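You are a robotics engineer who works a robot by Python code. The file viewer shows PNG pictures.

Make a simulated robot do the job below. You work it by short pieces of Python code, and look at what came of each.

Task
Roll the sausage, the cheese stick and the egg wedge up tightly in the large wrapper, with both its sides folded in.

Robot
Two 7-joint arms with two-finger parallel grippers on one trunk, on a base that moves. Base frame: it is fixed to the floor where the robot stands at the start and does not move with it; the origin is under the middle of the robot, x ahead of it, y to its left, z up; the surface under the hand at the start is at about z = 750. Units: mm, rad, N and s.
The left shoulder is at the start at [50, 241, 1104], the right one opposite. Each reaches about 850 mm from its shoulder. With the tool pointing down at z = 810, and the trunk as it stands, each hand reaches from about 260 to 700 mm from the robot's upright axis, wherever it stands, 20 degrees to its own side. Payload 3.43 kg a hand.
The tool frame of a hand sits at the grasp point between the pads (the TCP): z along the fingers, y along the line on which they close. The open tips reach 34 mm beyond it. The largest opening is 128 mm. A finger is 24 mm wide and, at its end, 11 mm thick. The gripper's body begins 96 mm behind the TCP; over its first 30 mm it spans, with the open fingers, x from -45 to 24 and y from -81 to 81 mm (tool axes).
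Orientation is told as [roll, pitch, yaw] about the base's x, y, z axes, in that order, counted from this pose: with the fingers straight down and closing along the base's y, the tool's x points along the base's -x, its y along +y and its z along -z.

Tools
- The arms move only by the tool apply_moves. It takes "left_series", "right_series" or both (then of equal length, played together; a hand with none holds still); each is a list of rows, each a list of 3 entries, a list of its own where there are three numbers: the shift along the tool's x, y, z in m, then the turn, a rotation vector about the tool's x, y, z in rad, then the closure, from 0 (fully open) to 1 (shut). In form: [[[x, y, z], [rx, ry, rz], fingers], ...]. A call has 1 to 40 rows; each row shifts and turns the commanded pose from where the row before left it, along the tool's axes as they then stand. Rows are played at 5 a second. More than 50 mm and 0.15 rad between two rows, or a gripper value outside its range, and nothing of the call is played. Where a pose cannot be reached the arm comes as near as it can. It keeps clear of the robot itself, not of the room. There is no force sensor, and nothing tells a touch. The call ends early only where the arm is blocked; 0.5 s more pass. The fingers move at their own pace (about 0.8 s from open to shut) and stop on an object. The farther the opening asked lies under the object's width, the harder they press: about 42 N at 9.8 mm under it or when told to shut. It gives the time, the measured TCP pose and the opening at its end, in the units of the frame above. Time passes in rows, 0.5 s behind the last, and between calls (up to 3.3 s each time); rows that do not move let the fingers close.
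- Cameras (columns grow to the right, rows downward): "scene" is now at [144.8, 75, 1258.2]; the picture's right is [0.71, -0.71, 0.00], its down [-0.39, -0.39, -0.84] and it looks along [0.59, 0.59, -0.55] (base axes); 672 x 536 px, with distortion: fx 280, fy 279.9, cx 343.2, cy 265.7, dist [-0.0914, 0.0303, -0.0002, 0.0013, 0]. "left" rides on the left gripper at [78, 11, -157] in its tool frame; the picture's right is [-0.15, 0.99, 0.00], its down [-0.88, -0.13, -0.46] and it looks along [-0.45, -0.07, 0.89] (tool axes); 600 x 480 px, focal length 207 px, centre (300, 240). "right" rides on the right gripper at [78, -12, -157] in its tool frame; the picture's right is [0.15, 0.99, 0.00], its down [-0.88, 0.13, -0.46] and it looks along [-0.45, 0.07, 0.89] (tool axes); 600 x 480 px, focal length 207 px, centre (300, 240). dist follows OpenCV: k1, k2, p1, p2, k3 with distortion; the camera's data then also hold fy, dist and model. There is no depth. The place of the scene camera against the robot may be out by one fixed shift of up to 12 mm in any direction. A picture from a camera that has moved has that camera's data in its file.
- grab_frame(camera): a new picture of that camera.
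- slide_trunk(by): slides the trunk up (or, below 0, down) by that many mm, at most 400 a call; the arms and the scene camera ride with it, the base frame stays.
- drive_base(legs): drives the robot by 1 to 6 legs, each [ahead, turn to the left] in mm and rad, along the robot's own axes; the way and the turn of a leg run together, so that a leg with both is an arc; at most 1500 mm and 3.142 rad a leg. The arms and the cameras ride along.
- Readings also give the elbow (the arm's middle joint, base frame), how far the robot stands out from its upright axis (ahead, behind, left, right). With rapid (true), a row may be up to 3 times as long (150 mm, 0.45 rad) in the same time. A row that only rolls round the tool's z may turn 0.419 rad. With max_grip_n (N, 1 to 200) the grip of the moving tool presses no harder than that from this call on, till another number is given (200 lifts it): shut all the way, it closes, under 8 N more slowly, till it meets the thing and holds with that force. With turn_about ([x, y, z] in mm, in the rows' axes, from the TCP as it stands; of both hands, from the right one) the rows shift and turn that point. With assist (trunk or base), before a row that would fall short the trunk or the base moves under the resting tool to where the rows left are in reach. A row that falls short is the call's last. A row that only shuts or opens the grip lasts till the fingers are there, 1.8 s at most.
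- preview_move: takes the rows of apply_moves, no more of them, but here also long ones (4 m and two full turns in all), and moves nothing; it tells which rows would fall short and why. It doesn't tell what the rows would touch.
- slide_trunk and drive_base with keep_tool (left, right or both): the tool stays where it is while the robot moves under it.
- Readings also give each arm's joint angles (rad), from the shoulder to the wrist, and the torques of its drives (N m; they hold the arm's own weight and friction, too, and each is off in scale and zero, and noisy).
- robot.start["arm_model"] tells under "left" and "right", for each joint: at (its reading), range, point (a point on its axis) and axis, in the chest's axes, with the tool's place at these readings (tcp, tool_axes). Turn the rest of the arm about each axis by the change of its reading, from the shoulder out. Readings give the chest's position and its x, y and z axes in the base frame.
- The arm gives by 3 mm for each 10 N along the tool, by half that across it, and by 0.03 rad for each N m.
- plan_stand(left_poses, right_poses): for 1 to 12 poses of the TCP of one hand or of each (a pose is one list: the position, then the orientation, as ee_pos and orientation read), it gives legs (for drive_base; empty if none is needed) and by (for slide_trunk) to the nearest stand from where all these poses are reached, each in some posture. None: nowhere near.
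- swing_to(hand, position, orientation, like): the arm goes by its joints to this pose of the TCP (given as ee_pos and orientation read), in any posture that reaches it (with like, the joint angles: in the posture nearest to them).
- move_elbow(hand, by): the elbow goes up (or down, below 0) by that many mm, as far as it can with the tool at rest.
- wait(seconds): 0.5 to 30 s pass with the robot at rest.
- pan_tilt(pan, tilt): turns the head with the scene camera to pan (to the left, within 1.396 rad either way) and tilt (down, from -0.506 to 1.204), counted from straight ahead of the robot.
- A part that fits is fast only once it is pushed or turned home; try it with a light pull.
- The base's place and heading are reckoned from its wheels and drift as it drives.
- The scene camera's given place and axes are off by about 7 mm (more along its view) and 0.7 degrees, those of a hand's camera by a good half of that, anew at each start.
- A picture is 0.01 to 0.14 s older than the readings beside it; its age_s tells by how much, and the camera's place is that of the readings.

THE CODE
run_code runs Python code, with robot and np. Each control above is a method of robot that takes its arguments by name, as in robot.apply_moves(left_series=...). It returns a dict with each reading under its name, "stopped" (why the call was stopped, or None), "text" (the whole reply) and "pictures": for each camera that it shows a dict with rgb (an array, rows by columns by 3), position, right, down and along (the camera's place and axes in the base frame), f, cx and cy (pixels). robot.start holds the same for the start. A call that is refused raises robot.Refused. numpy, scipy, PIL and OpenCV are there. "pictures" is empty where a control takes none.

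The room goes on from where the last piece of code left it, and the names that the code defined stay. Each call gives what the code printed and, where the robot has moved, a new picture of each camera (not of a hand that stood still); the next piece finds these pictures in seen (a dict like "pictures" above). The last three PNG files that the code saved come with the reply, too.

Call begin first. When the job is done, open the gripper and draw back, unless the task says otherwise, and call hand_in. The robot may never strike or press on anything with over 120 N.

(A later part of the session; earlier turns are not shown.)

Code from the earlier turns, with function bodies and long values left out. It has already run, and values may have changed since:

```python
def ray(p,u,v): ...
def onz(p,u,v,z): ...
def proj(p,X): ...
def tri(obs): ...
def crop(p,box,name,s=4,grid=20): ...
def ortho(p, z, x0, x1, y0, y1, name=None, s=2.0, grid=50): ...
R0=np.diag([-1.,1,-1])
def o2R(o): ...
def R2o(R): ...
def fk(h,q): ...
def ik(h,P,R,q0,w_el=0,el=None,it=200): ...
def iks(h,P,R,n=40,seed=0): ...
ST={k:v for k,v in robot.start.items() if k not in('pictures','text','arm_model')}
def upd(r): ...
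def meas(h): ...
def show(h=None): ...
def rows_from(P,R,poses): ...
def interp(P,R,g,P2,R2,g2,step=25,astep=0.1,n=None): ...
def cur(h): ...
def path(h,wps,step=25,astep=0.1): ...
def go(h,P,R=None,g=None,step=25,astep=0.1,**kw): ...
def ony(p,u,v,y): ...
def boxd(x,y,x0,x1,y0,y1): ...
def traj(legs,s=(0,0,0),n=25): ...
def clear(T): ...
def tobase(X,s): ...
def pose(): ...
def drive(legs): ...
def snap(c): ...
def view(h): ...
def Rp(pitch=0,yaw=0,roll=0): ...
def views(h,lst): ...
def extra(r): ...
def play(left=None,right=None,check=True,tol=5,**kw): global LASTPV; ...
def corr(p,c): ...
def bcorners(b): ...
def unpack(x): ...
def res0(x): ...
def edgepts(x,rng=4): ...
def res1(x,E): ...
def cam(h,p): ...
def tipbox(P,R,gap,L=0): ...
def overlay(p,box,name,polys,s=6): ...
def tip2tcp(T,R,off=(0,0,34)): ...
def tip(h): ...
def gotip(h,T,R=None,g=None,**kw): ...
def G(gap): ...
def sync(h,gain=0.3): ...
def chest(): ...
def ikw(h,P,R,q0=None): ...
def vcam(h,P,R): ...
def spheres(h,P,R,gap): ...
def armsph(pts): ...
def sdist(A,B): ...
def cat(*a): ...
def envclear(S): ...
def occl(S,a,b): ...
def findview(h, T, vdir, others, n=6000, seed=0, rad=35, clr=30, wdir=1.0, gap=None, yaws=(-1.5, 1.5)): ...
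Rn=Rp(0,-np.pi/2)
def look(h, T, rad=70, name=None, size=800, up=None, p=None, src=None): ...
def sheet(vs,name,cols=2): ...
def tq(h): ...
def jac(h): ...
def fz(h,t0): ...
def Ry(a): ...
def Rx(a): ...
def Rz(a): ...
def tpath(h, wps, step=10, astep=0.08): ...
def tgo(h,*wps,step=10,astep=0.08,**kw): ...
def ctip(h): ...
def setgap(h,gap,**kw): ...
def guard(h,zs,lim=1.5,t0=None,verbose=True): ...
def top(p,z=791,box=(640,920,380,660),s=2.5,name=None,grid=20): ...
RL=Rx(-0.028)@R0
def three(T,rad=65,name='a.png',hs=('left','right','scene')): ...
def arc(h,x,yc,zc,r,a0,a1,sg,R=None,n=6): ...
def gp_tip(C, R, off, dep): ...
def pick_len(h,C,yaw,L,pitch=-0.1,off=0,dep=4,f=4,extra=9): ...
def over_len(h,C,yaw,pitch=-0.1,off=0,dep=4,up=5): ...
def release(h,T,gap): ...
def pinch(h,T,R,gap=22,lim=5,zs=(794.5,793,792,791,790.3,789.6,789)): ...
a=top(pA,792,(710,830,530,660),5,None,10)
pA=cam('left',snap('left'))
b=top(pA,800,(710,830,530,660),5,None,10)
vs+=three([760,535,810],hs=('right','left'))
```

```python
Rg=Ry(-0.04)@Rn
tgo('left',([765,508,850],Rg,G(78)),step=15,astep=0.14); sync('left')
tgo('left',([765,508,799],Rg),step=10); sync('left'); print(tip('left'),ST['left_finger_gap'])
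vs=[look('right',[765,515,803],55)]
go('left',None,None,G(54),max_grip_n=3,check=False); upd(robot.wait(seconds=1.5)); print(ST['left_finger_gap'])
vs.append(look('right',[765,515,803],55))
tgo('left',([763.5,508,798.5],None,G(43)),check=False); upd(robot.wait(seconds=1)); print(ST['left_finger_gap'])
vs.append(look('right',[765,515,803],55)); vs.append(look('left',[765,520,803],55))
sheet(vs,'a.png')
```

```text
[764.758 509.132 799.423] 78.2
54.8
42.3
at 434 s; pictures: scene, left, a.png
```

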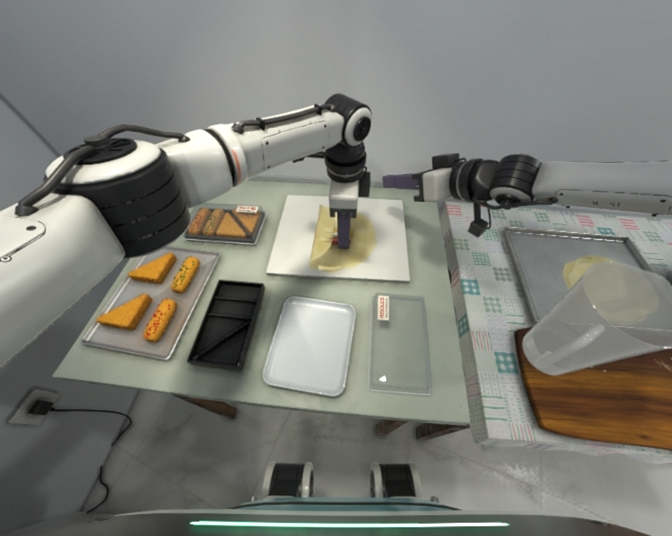

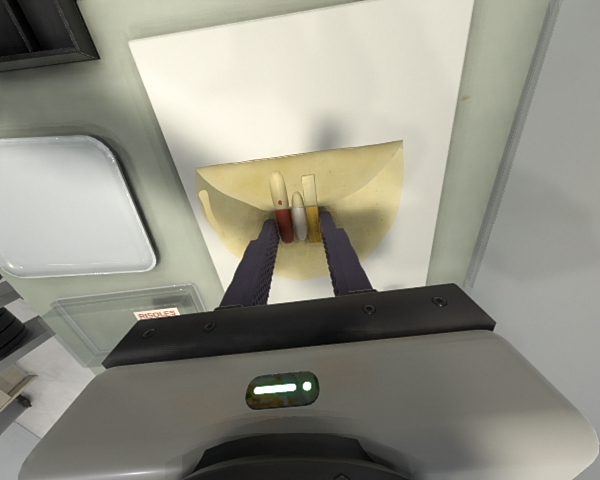

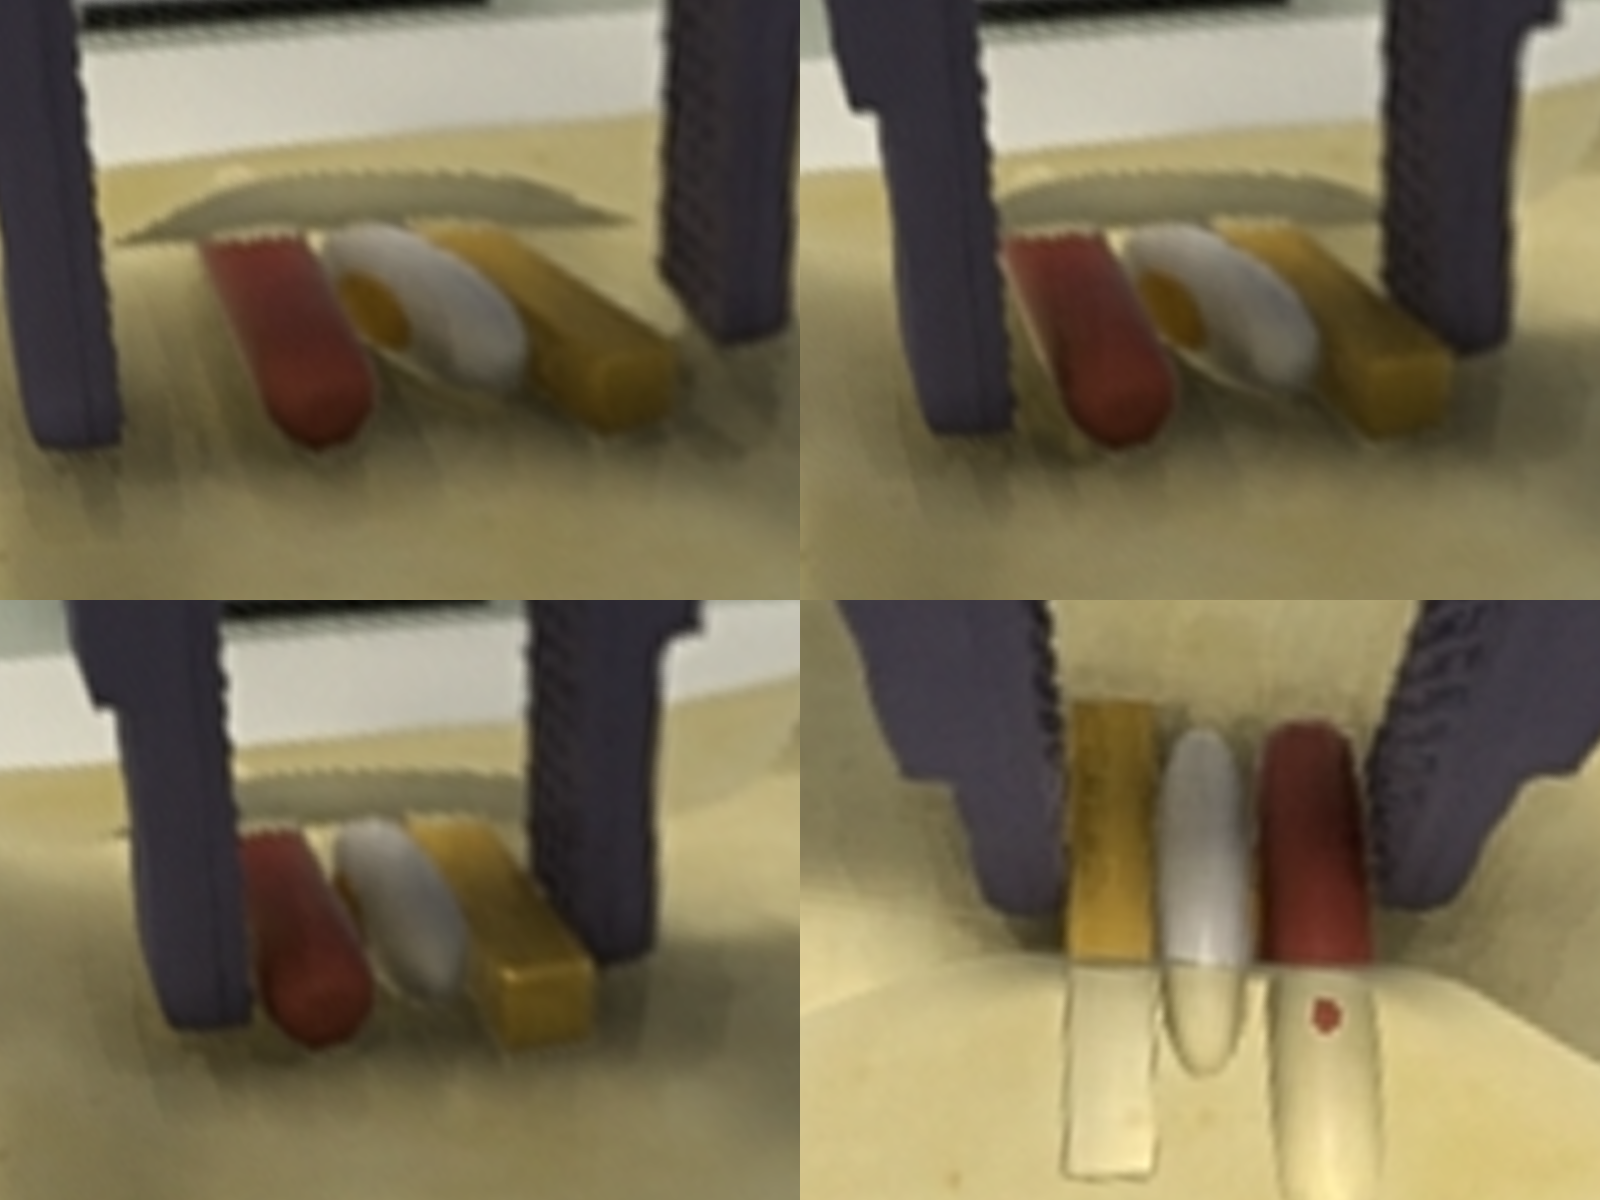

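```python
setgap('left',52,max_grip_n=200)
tgo('left',([763.5,508,828],),step=10); sync('left')
tgo('left',([763.5,468,828],Rg,G(8)),step=12); sync('left')
tgo('left',([763.5,468,797.5],),step=10); sync('left'); print(tip('left'),ST['left_finger_gap'])
pA=cam('left',snap('left')); a=top(pA,801,(700,830,450,590),5,None,10)
tgo('left',([763.5,484.5,797.5],),step=2.5)
pA=cam('left',snap('left')); b=top(pA,801,(700,830,450,590),5,None,10)
tgo('left',([763.5,479,798],),([763.5,479,835],),step=8); sync('left')
tgo('left',([790,521,865],Rp(-0.22),G(110)),step=15,astep=0.14); sync('left')
pA=cam('left',snap('left')); sheet([a,b],'a.png'); top(pA,801,(660,880,420,620),4.5,'b.png',10)
```

```text
[762.39  468.469 797.221] 8.3
at 445 s; pictures: scene, left, a.png, b.png
```

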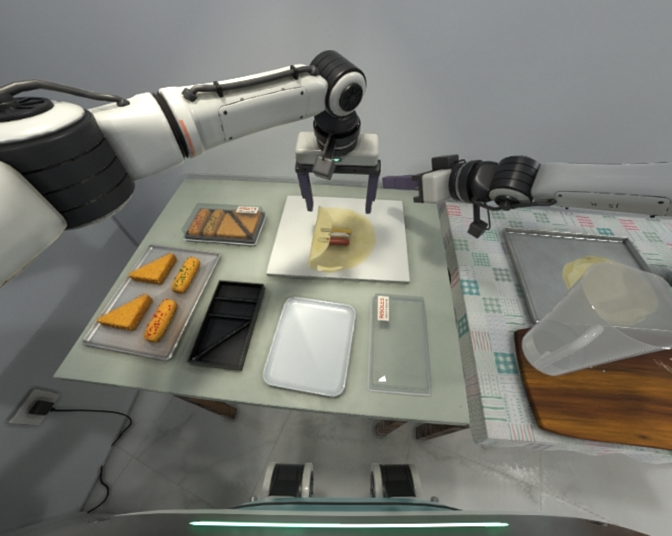

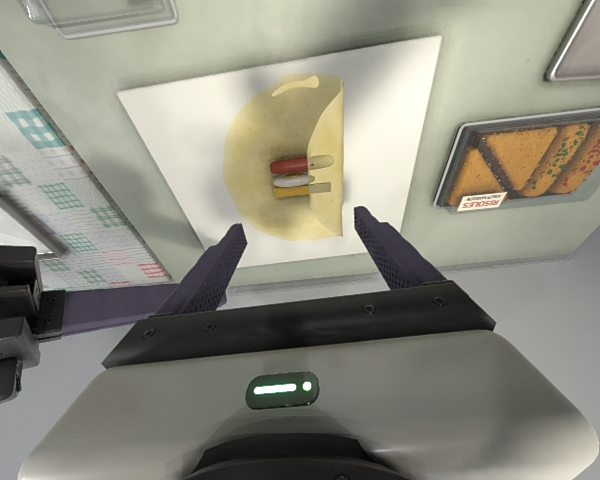

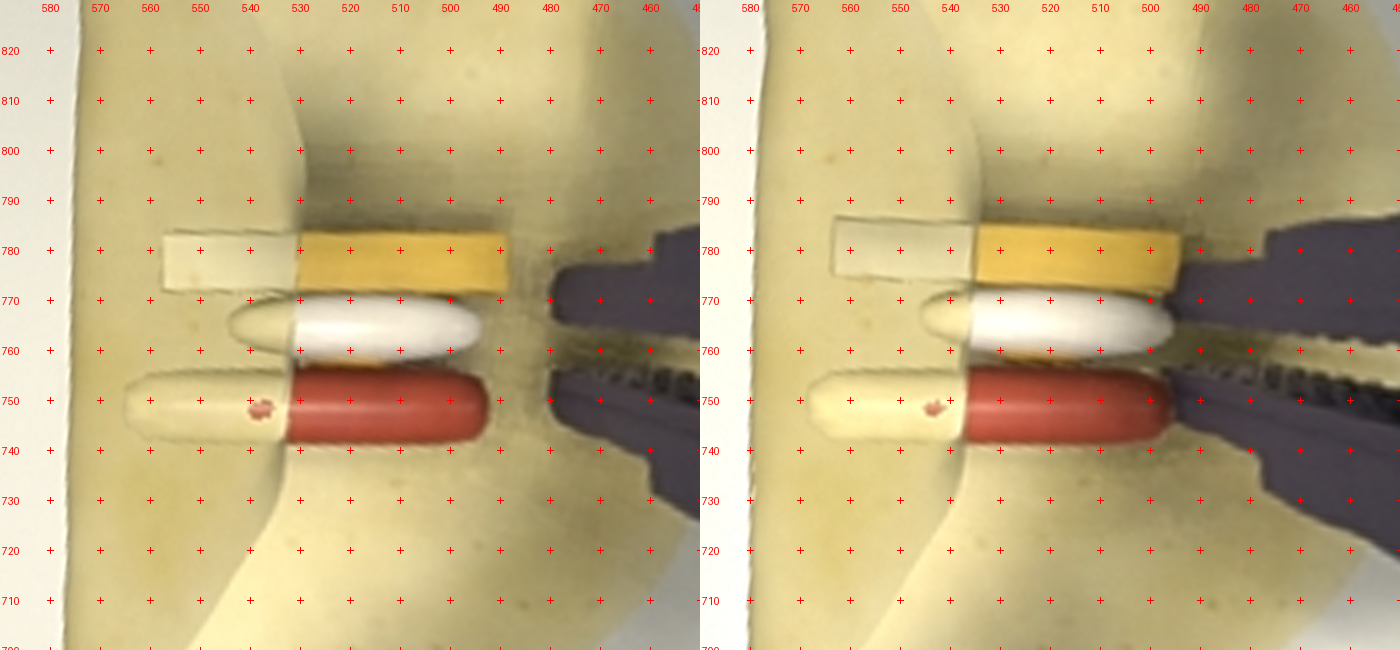

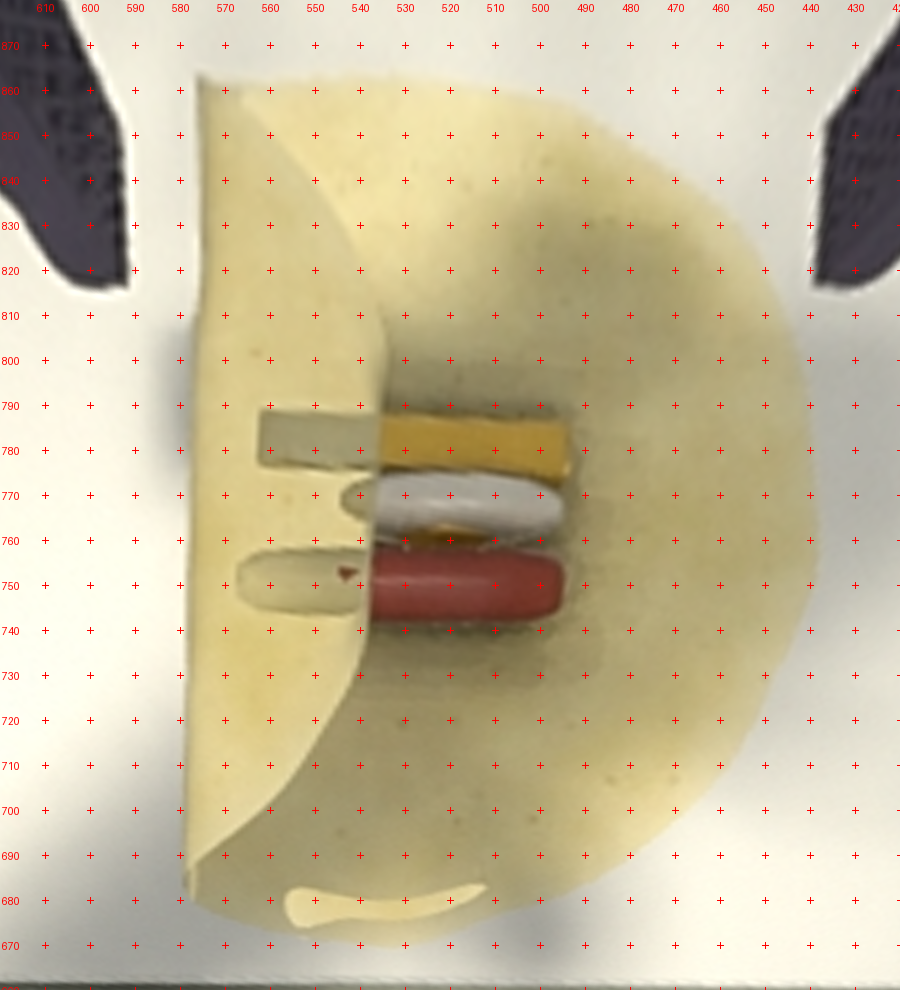

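```python
VR=(cur('right')[0].copy(),cur('right')[1].copy())
VL=(np.array([830,660,912.]),o2R([-0.369,-1.009,-0.373]))
print(ikw('left',*VL)[:2], envclear(spheres('left',*VL,0)))
tgo('left',([790,620,900],o2R([-0.15,-0.5,-0.15]),1.0),step=20,astep=0.12); go('left',*VL,step=20); sync('left'); show('left')
RR=Rx(0.028)@R0
tgo('right',([790,430,880],o2R([0.15,-0.5,0.15]),G(22)),([768,447,835],RR),step=20,astep=0.12); sync('right')
tgo('right',([768,447,815],RR),step=10); sync('right'); tgo('right',([768,447,800],RR),step=10); sync('right'); show('right'); print(tip('right'))
pA=cam('right',snap('right')); a=top(pA,792,(700,830,400,540),5,None,10)
sheet([a,look('left',[765,510,803],70)],'a.png')
```

```text
(array([ 1.16 ,  0.771, -1.371,  1.35 ,  1.89 , -0.453, -0.456]), np.float64(2.875599122635433e-05)) 50.922770480492204
left [829.8, 659.5, 912.3] [-0.362, -1.009, -0.377] gap 0.0 elb [418.0, 933.3, 1067.0] q [1.094, 0.757, -1.255, 1.353, 1.785, -0.508, -0.412]
right [767.3, 446.5, 833.7] [0.026, 0.001, -0.003] gap 22.2 elb [550.1, 249.0, 1143.4] q [1.508, 0.089, -1.859, 0.829, -1.396, 1.295, -2.365]
[767.269 447.384 799.712]
at 453 s; pictures: scene, right, left, a.png
```

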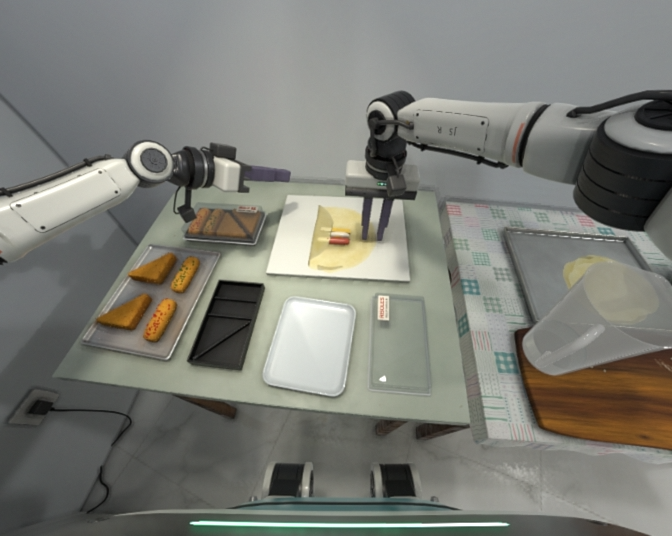

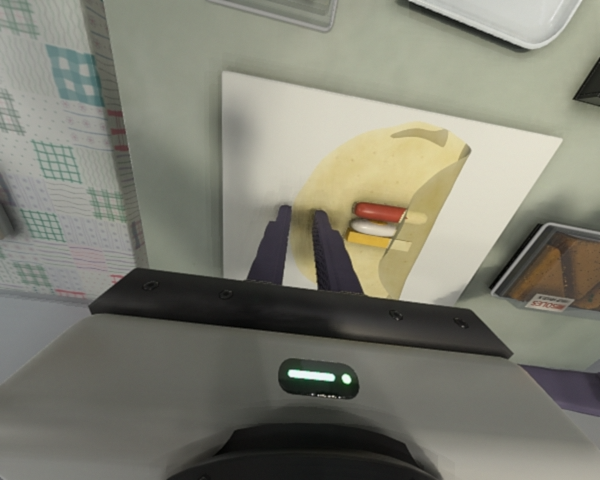

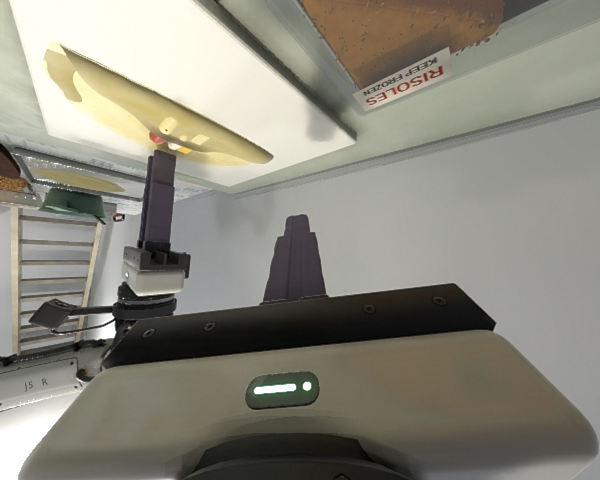

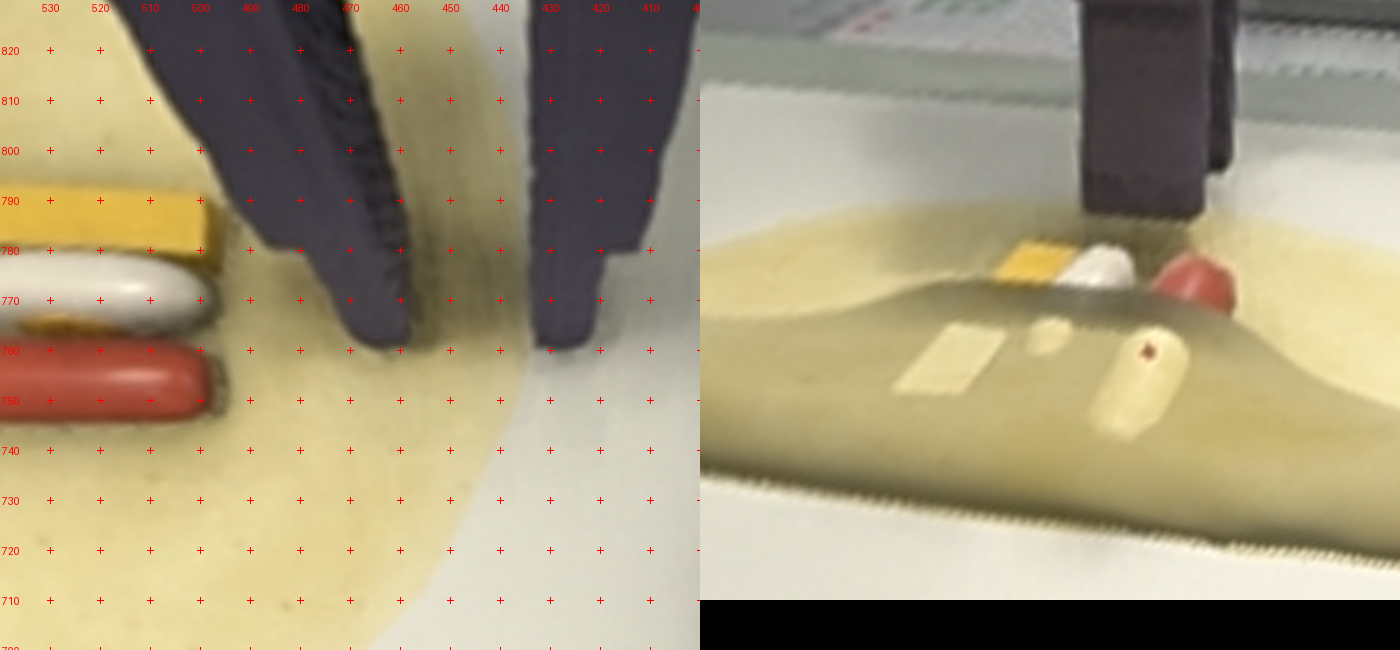

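```python
import inspect
print(tip('right'), tip('left'))
```

```text
[767.269 447.384 799.712] [850.392 638.236 895.022]
at 453 s; pictures: none, as the robot has not moved
```

```python
vs=three([768,480,795],rad=70,hs=('left','right'))
sheet(vs,'a.png')
top(vs[0]['src'],z=791,name='b.png')
```

```text
at 453 s; pictures: a.png, b.png
```

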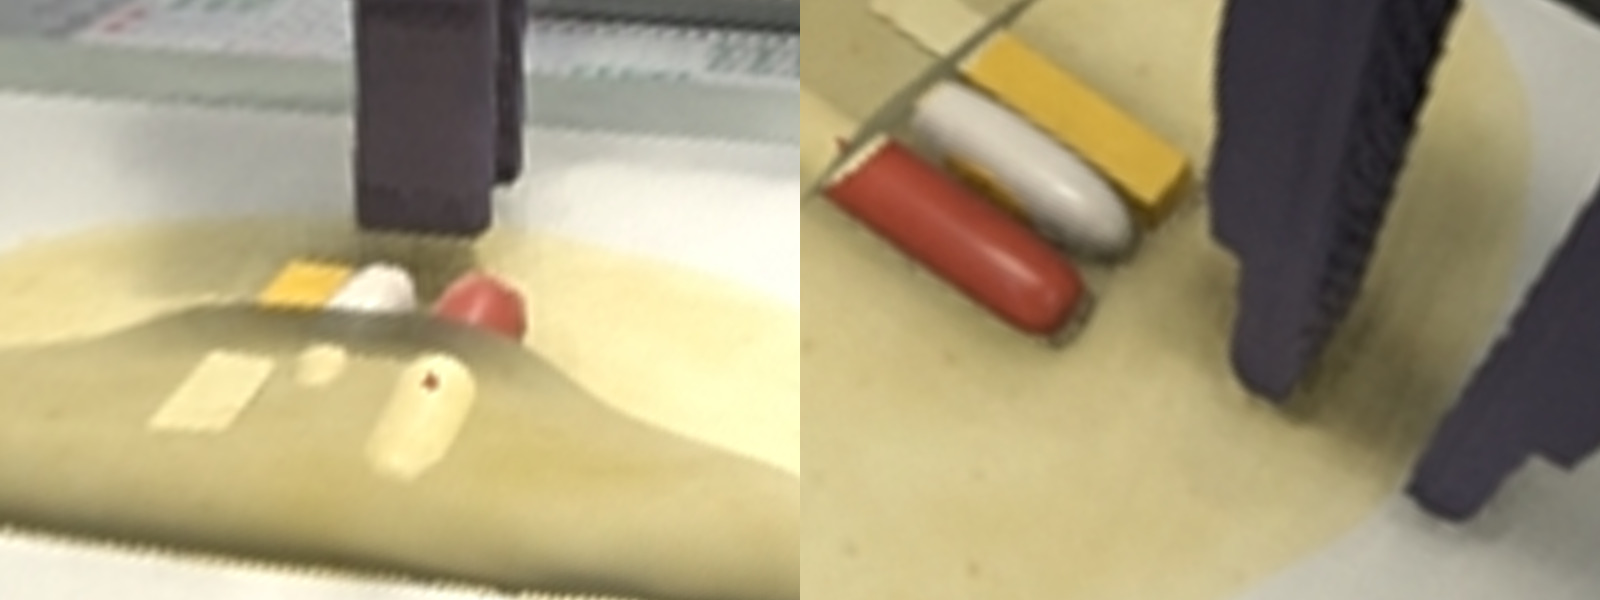

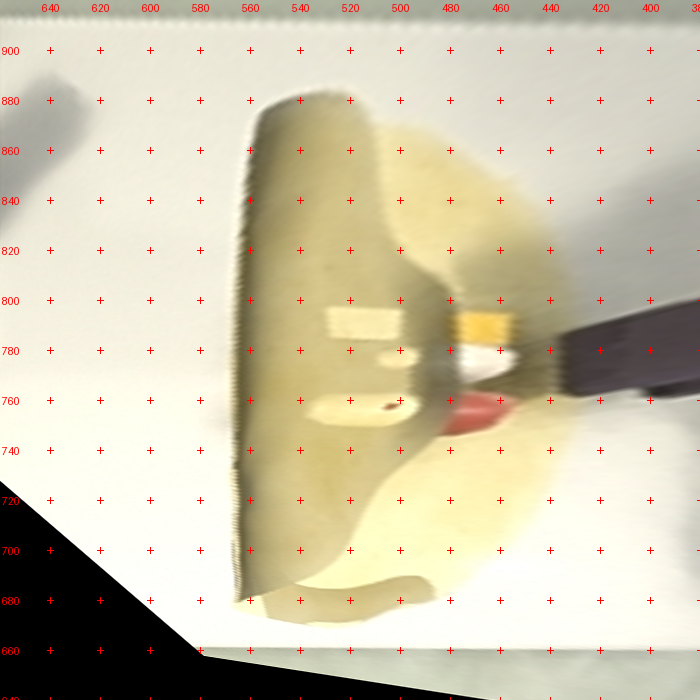

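```python
tgo('right',([768,445,800],RR))
ok=pinch('right',[768,445],RR)
vs=three([768,480,795],rad=70,hs=('left','right'))
sheet(vs,'a.png')
```

```text
guard [(794.5, 793.7, -0.3), (793.0, 792.7, 0.3), (792.0, 792.7, 1.7), (791.0, 792.6, 2.5), (790.3, 792.6, 5.0), (789.6, 792.6, 4.1), (789.0, 792.6, 5.9)]
pinch gap 2.4 [769.539 446.188 793.718] [0.032, -0.007, -0.001]
at 460 s; pictures: scene, right, a.png
```

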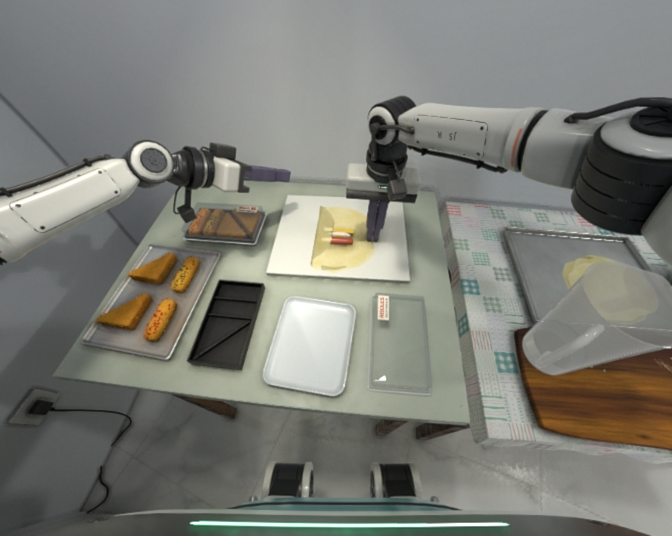

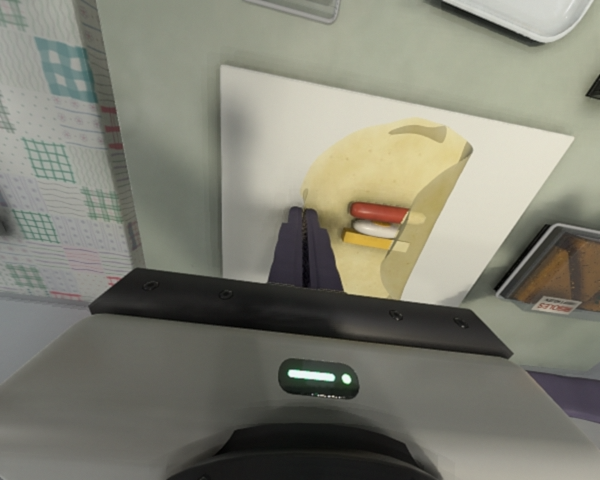

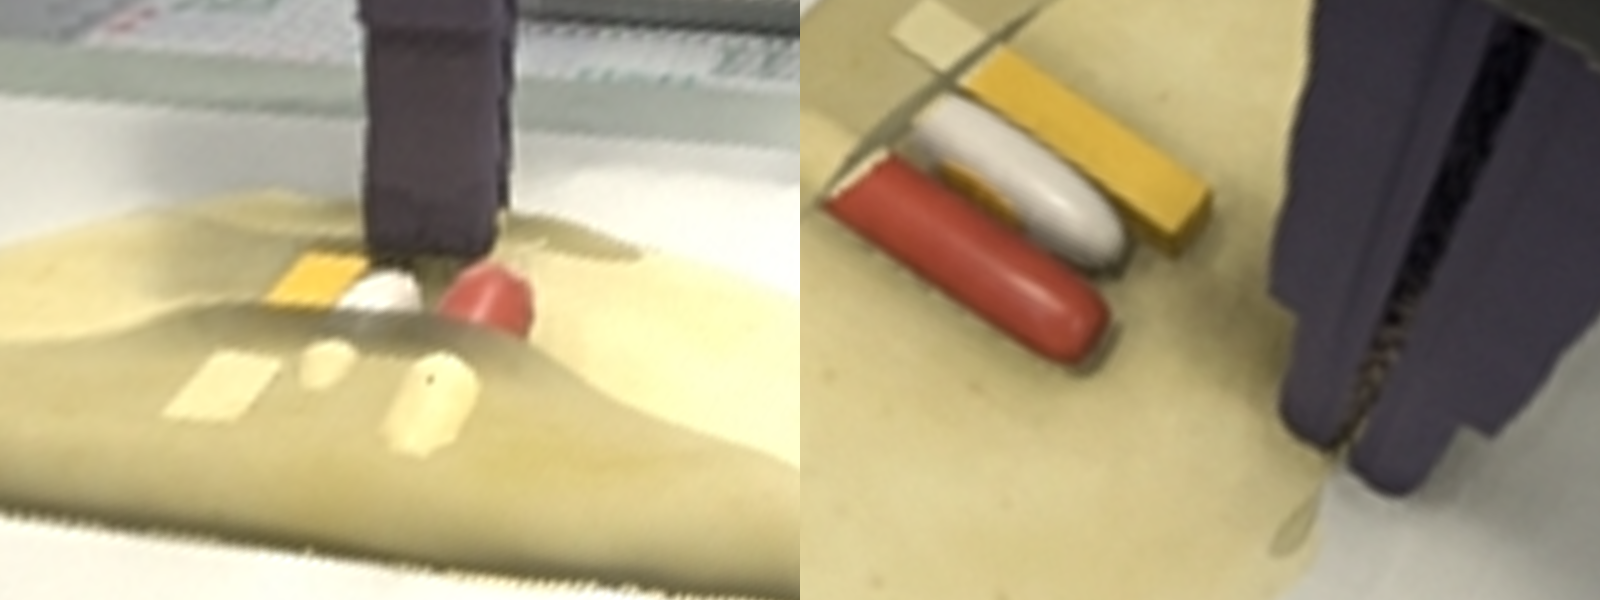

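```python
top(vs[1]['src'],z=799,box=(700,840,420,600),s=4,name='b.png',grid=10)
```

```text
at 460 s; pictures: b.png
```

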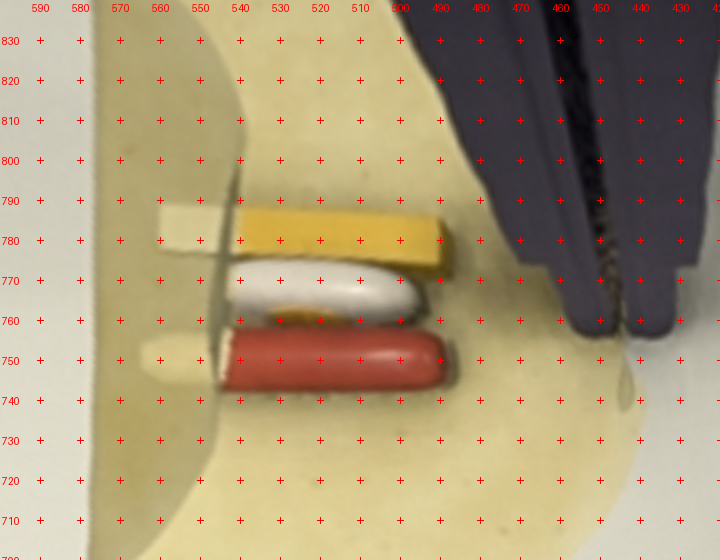

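```python
x=768
tgo('right',([x,445.5,797],RR),*arc('right',x,488,793,41.5,0.2,1.57,-1,RR,n=7),step=8)
vs=three([768,500,805],rad=75,hs=('left','right'))
sheet(vs,'a.png'); print(tip('right'),ST['right_finger_gap'])
```

```text
[768.472 488.284 835.012] 2.2
at 463 s; pictures: scene, right, a.png
```

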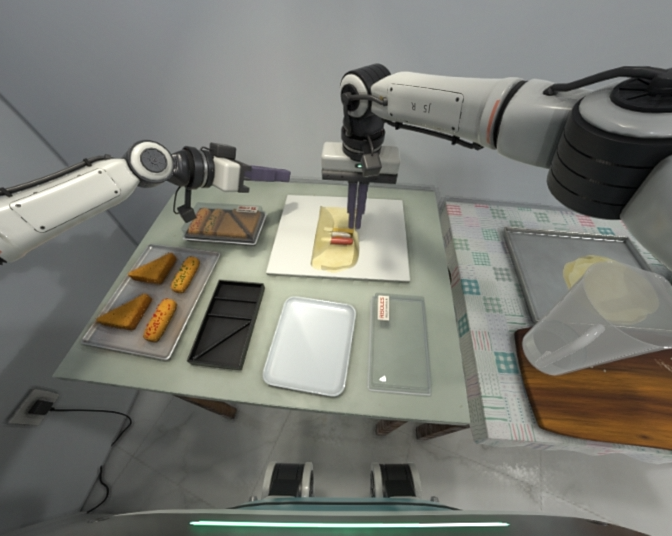

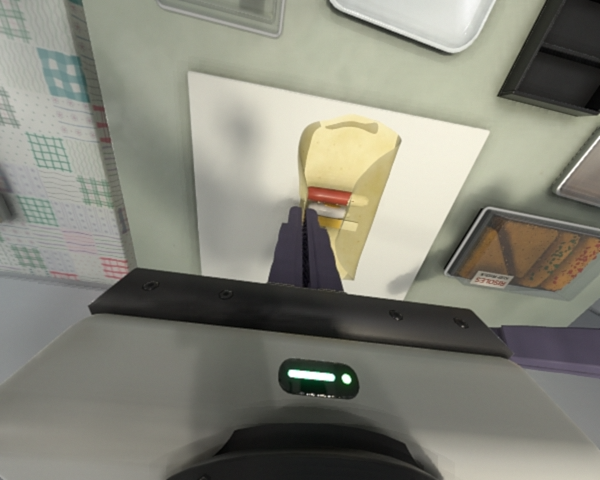

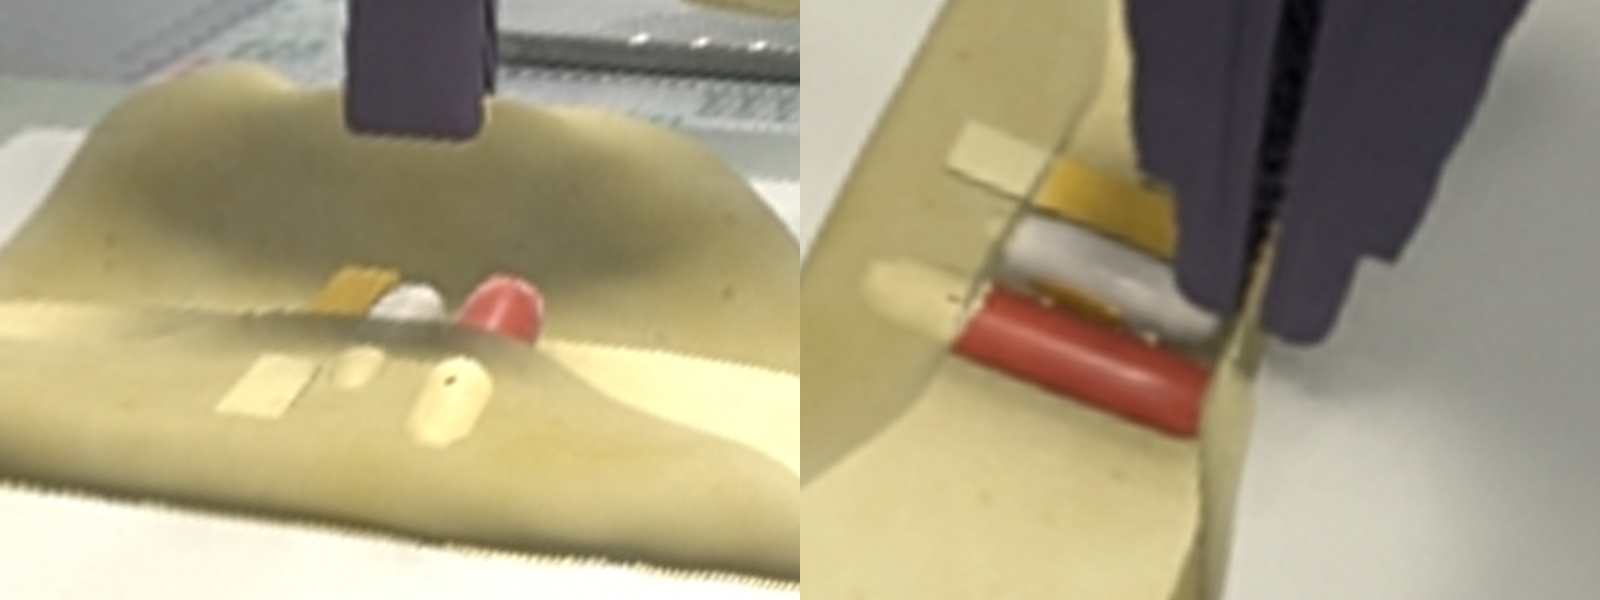

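```python
tgo('right',([x,497,834],),([x,505,830.5],),([x,511,825],),([x,515,819],),step=6)
vs=three([768,510,805],rad=75,hs=('left','right'))
sheet(vs,'a.png'); print(tip('right'),ST['right_finger_gap'])
top(vs[1]['src'],z=799,box=(660,860,420,620),s=3.5,name='b.png',grid=10)
```

```text
[768.97  513.284 819.212] 2.2
at 465 s; pictures: scene, right, a.png, b.png
```

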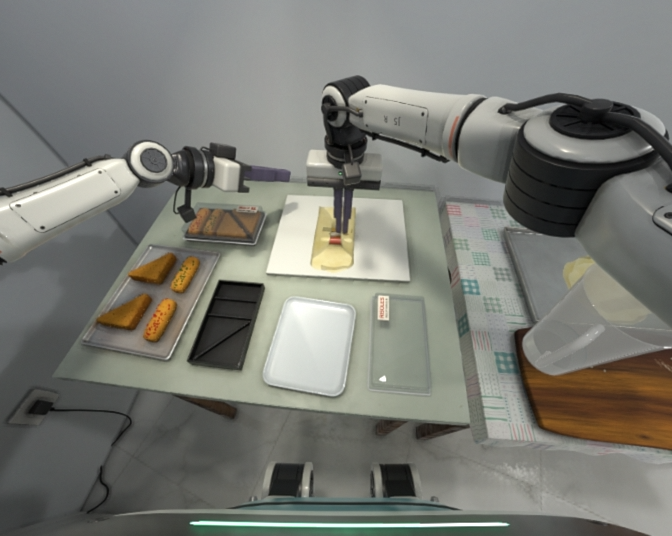

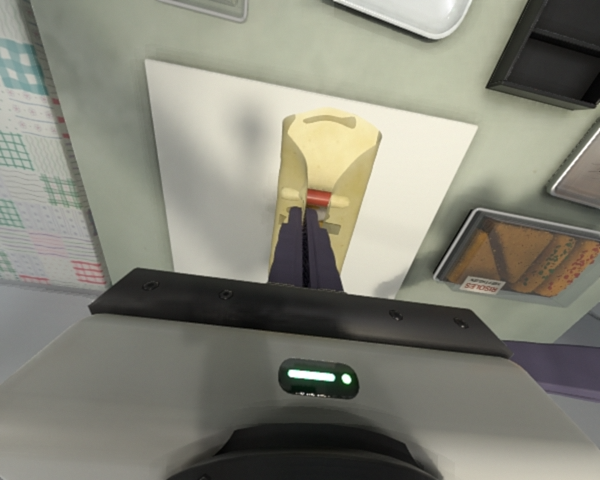

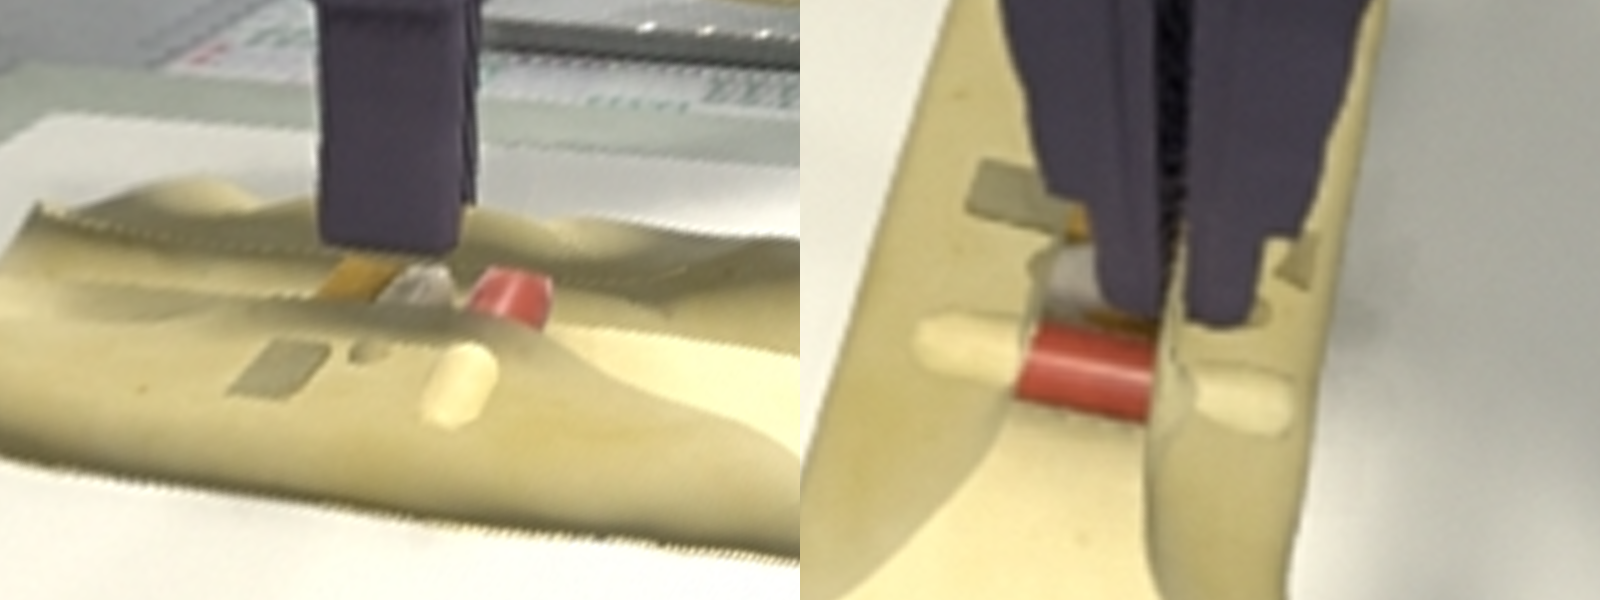

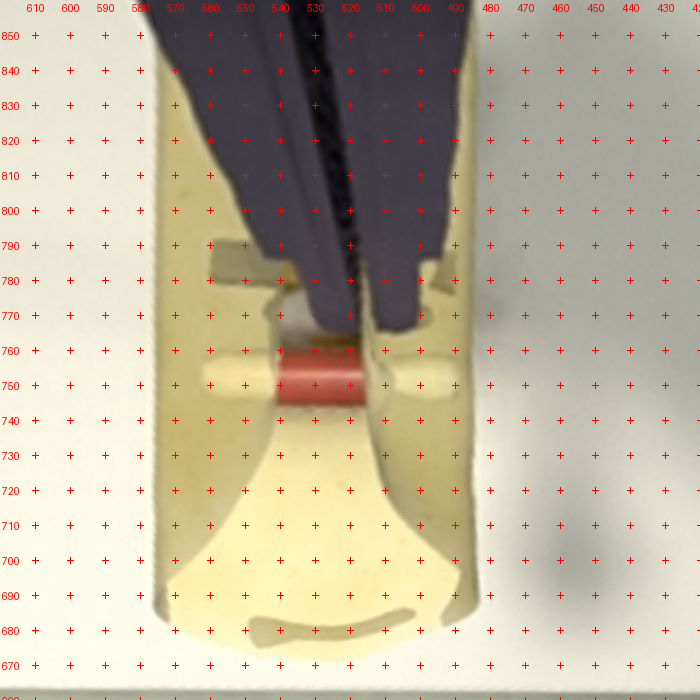

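```python
tgo('right',([x,524,818],),step=3)
vs=three([768,520,805],rad=75,hs=('left','right'))
sheet(vs,'a.png'); print(tip('right'),ST['right_finger_gap'])
top(vs[1]['src'],z=799,box=(660,860,420,620),s=3.5,name='b.png',grid=10)
```

```text
[768.37  523.784 818.412] 2.2
at 467 s; pictures: scene, right, a.png, b.png
```

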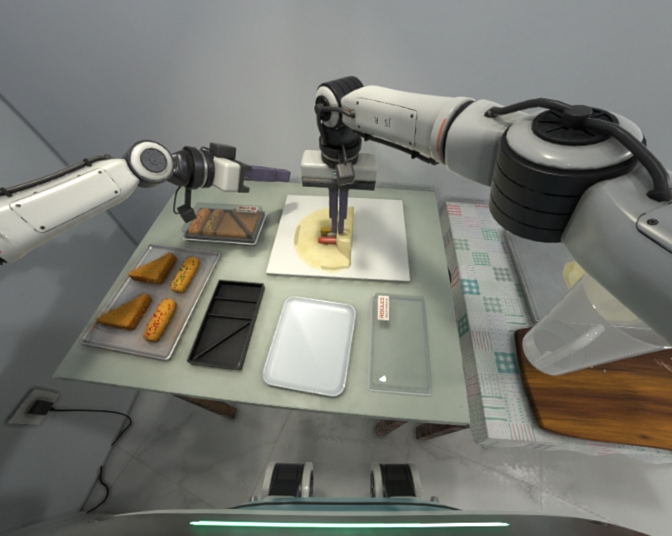

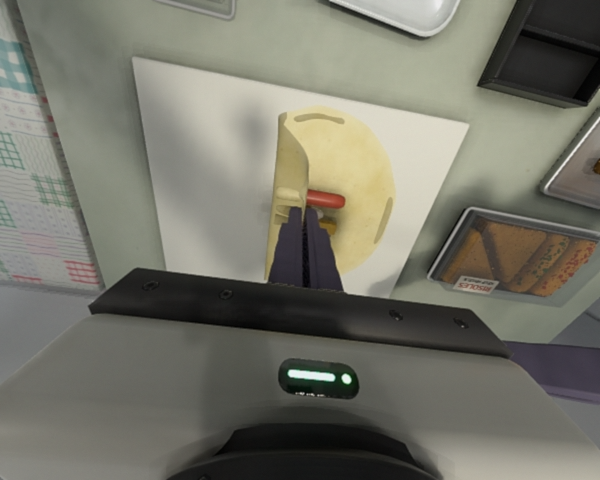

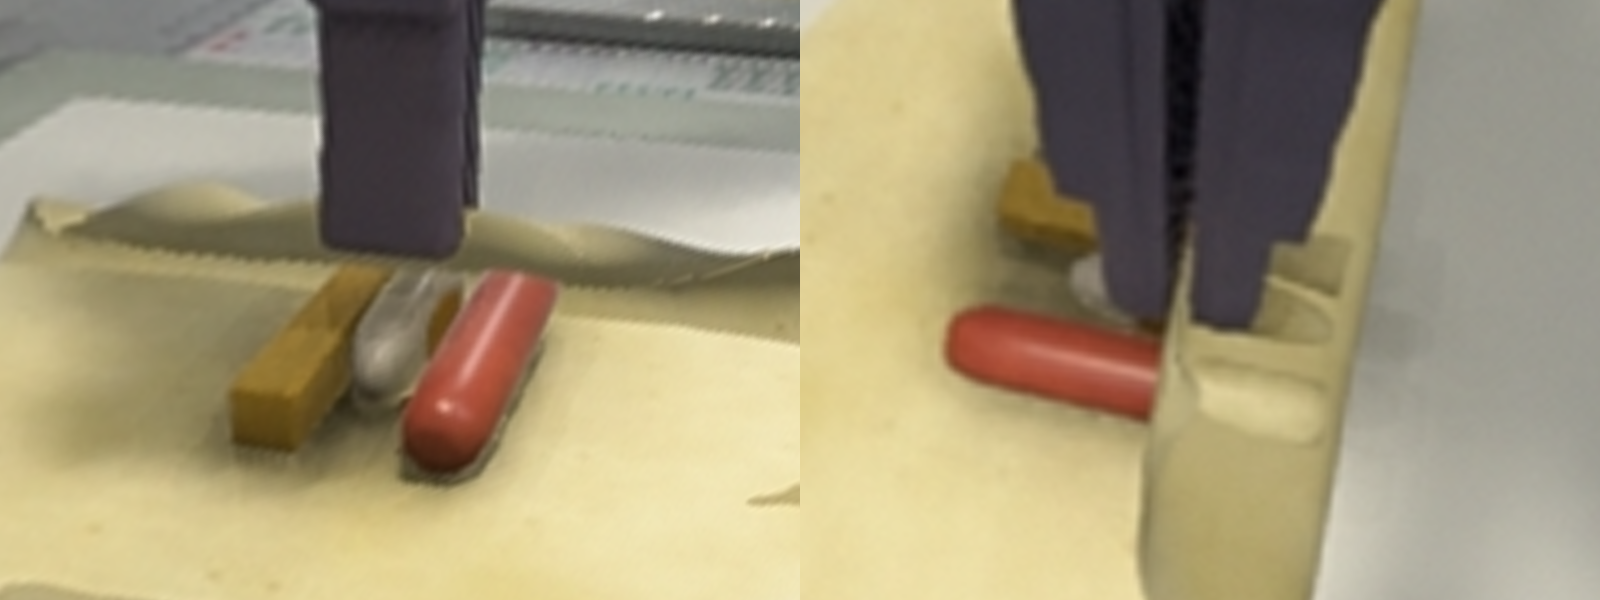

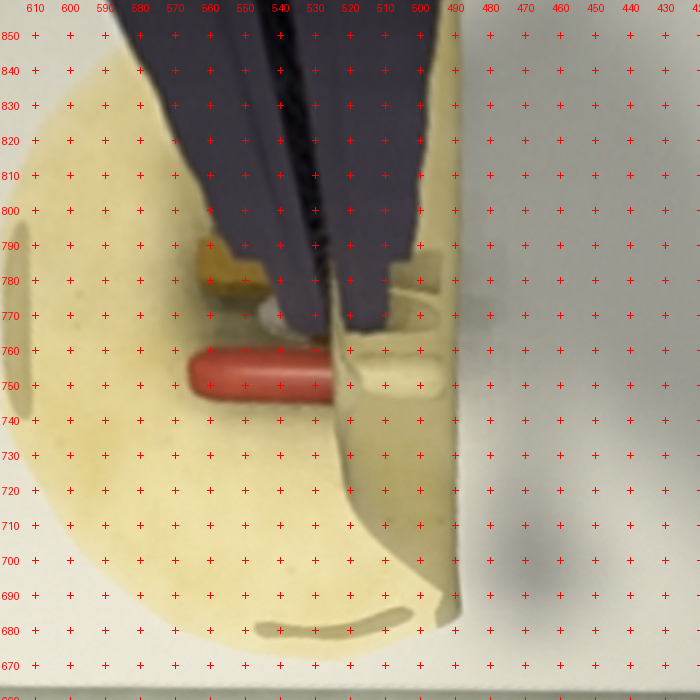

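```python
tgo('right',([x,526,818],None,G(8)),step=3,max_grip_n=200)
tgo('right',([x,532,819],None,G(22)),step=3)
tgo('right',([x,534,835],None),([x-10,530,865],None),step=8)
vs=three([768,520,805],rad=100,hs=('left','right'))
sheet(vs,'a.png'); print(tip('right'),ST['right_finger_gap'])
top(vs[1]['src'],z=793,box=(660,880,440,660),s=3.5,name='b.png',grid=10)
```

```text
[758.672 529.152 865.314] 21.8
at 470 s; pictures: scene, right, a.png, b.png
```

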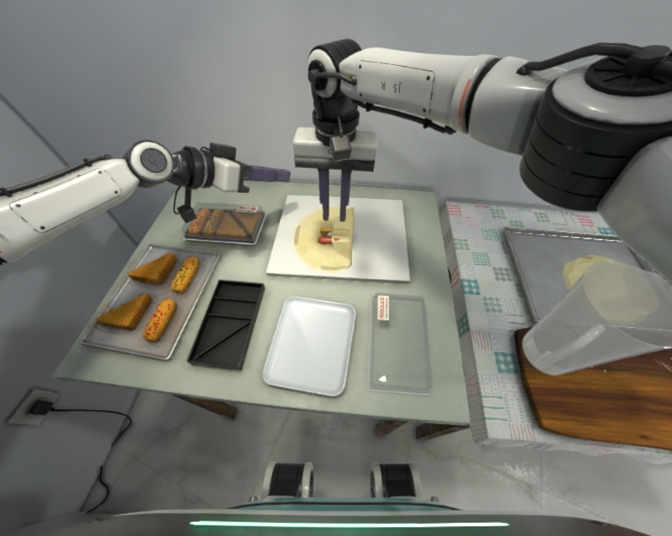

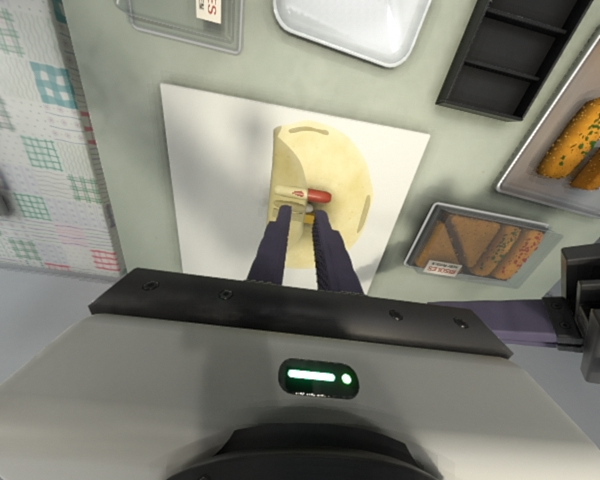

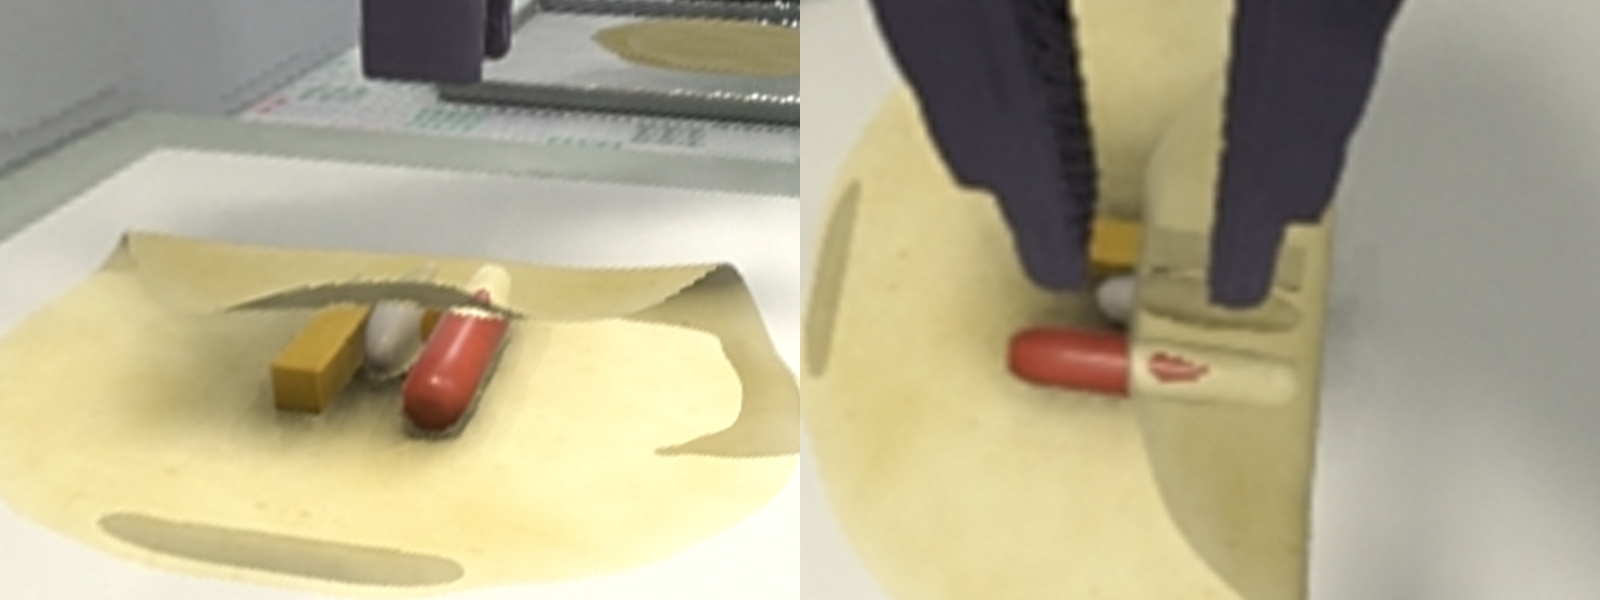

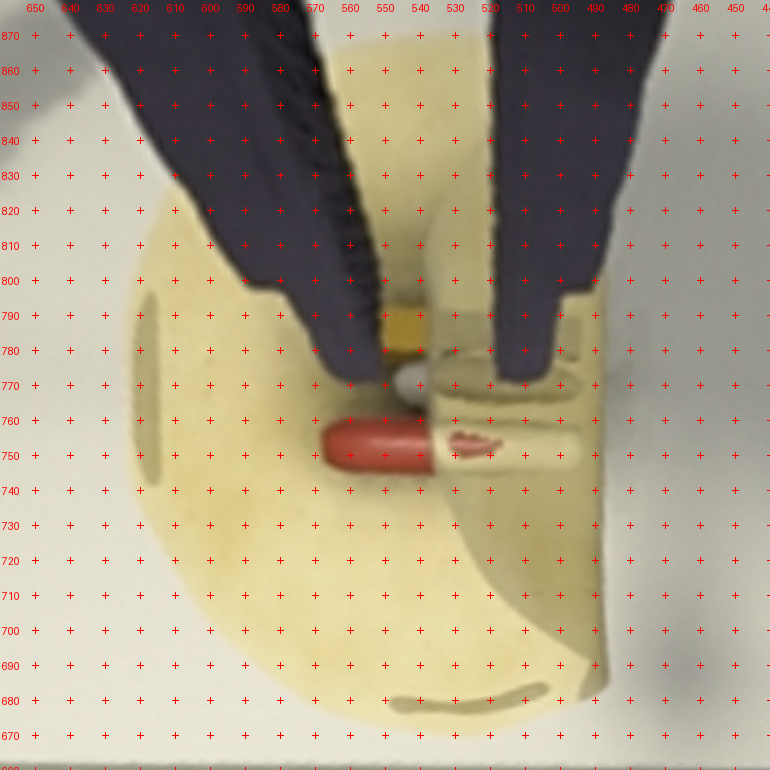

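```python
Rt=Rp(-0.2,0,0)
tgo('right',([790,515,850],Rt,1.0),([818,507,825],Rt,1.0),([818,507,806],Rt),step=12)
sync('right'); t0=tq('right')
guard('right',[802,799,797.5,796.5,795.5,794.5,793.5,792.5],lim=6,t0=t0)
upd(robot.wait(seconds=1.0))
v1=look('left',[800,510,800],rad=80)
tgo('right',([818,507,815],Rt),([815,507,850],Rt),step=10)
v2=look('left',[800,510,800],rad=80)
sheet([v1,v2],'a.png')
```

```text
guard [(802.0, 801.7, -1.5), (799.0, 799.8, -1.1), (797.5, 797.9, -0.8), (796.5, 796.5, 0.0), (795.5, 796.4, 0.7), (794.5, 796.2, 3.1), (793.5, 796.2, 4.0), (792.5, 796.1, 6.1)]
at 479 s; pictures: scene, right, a.png
```

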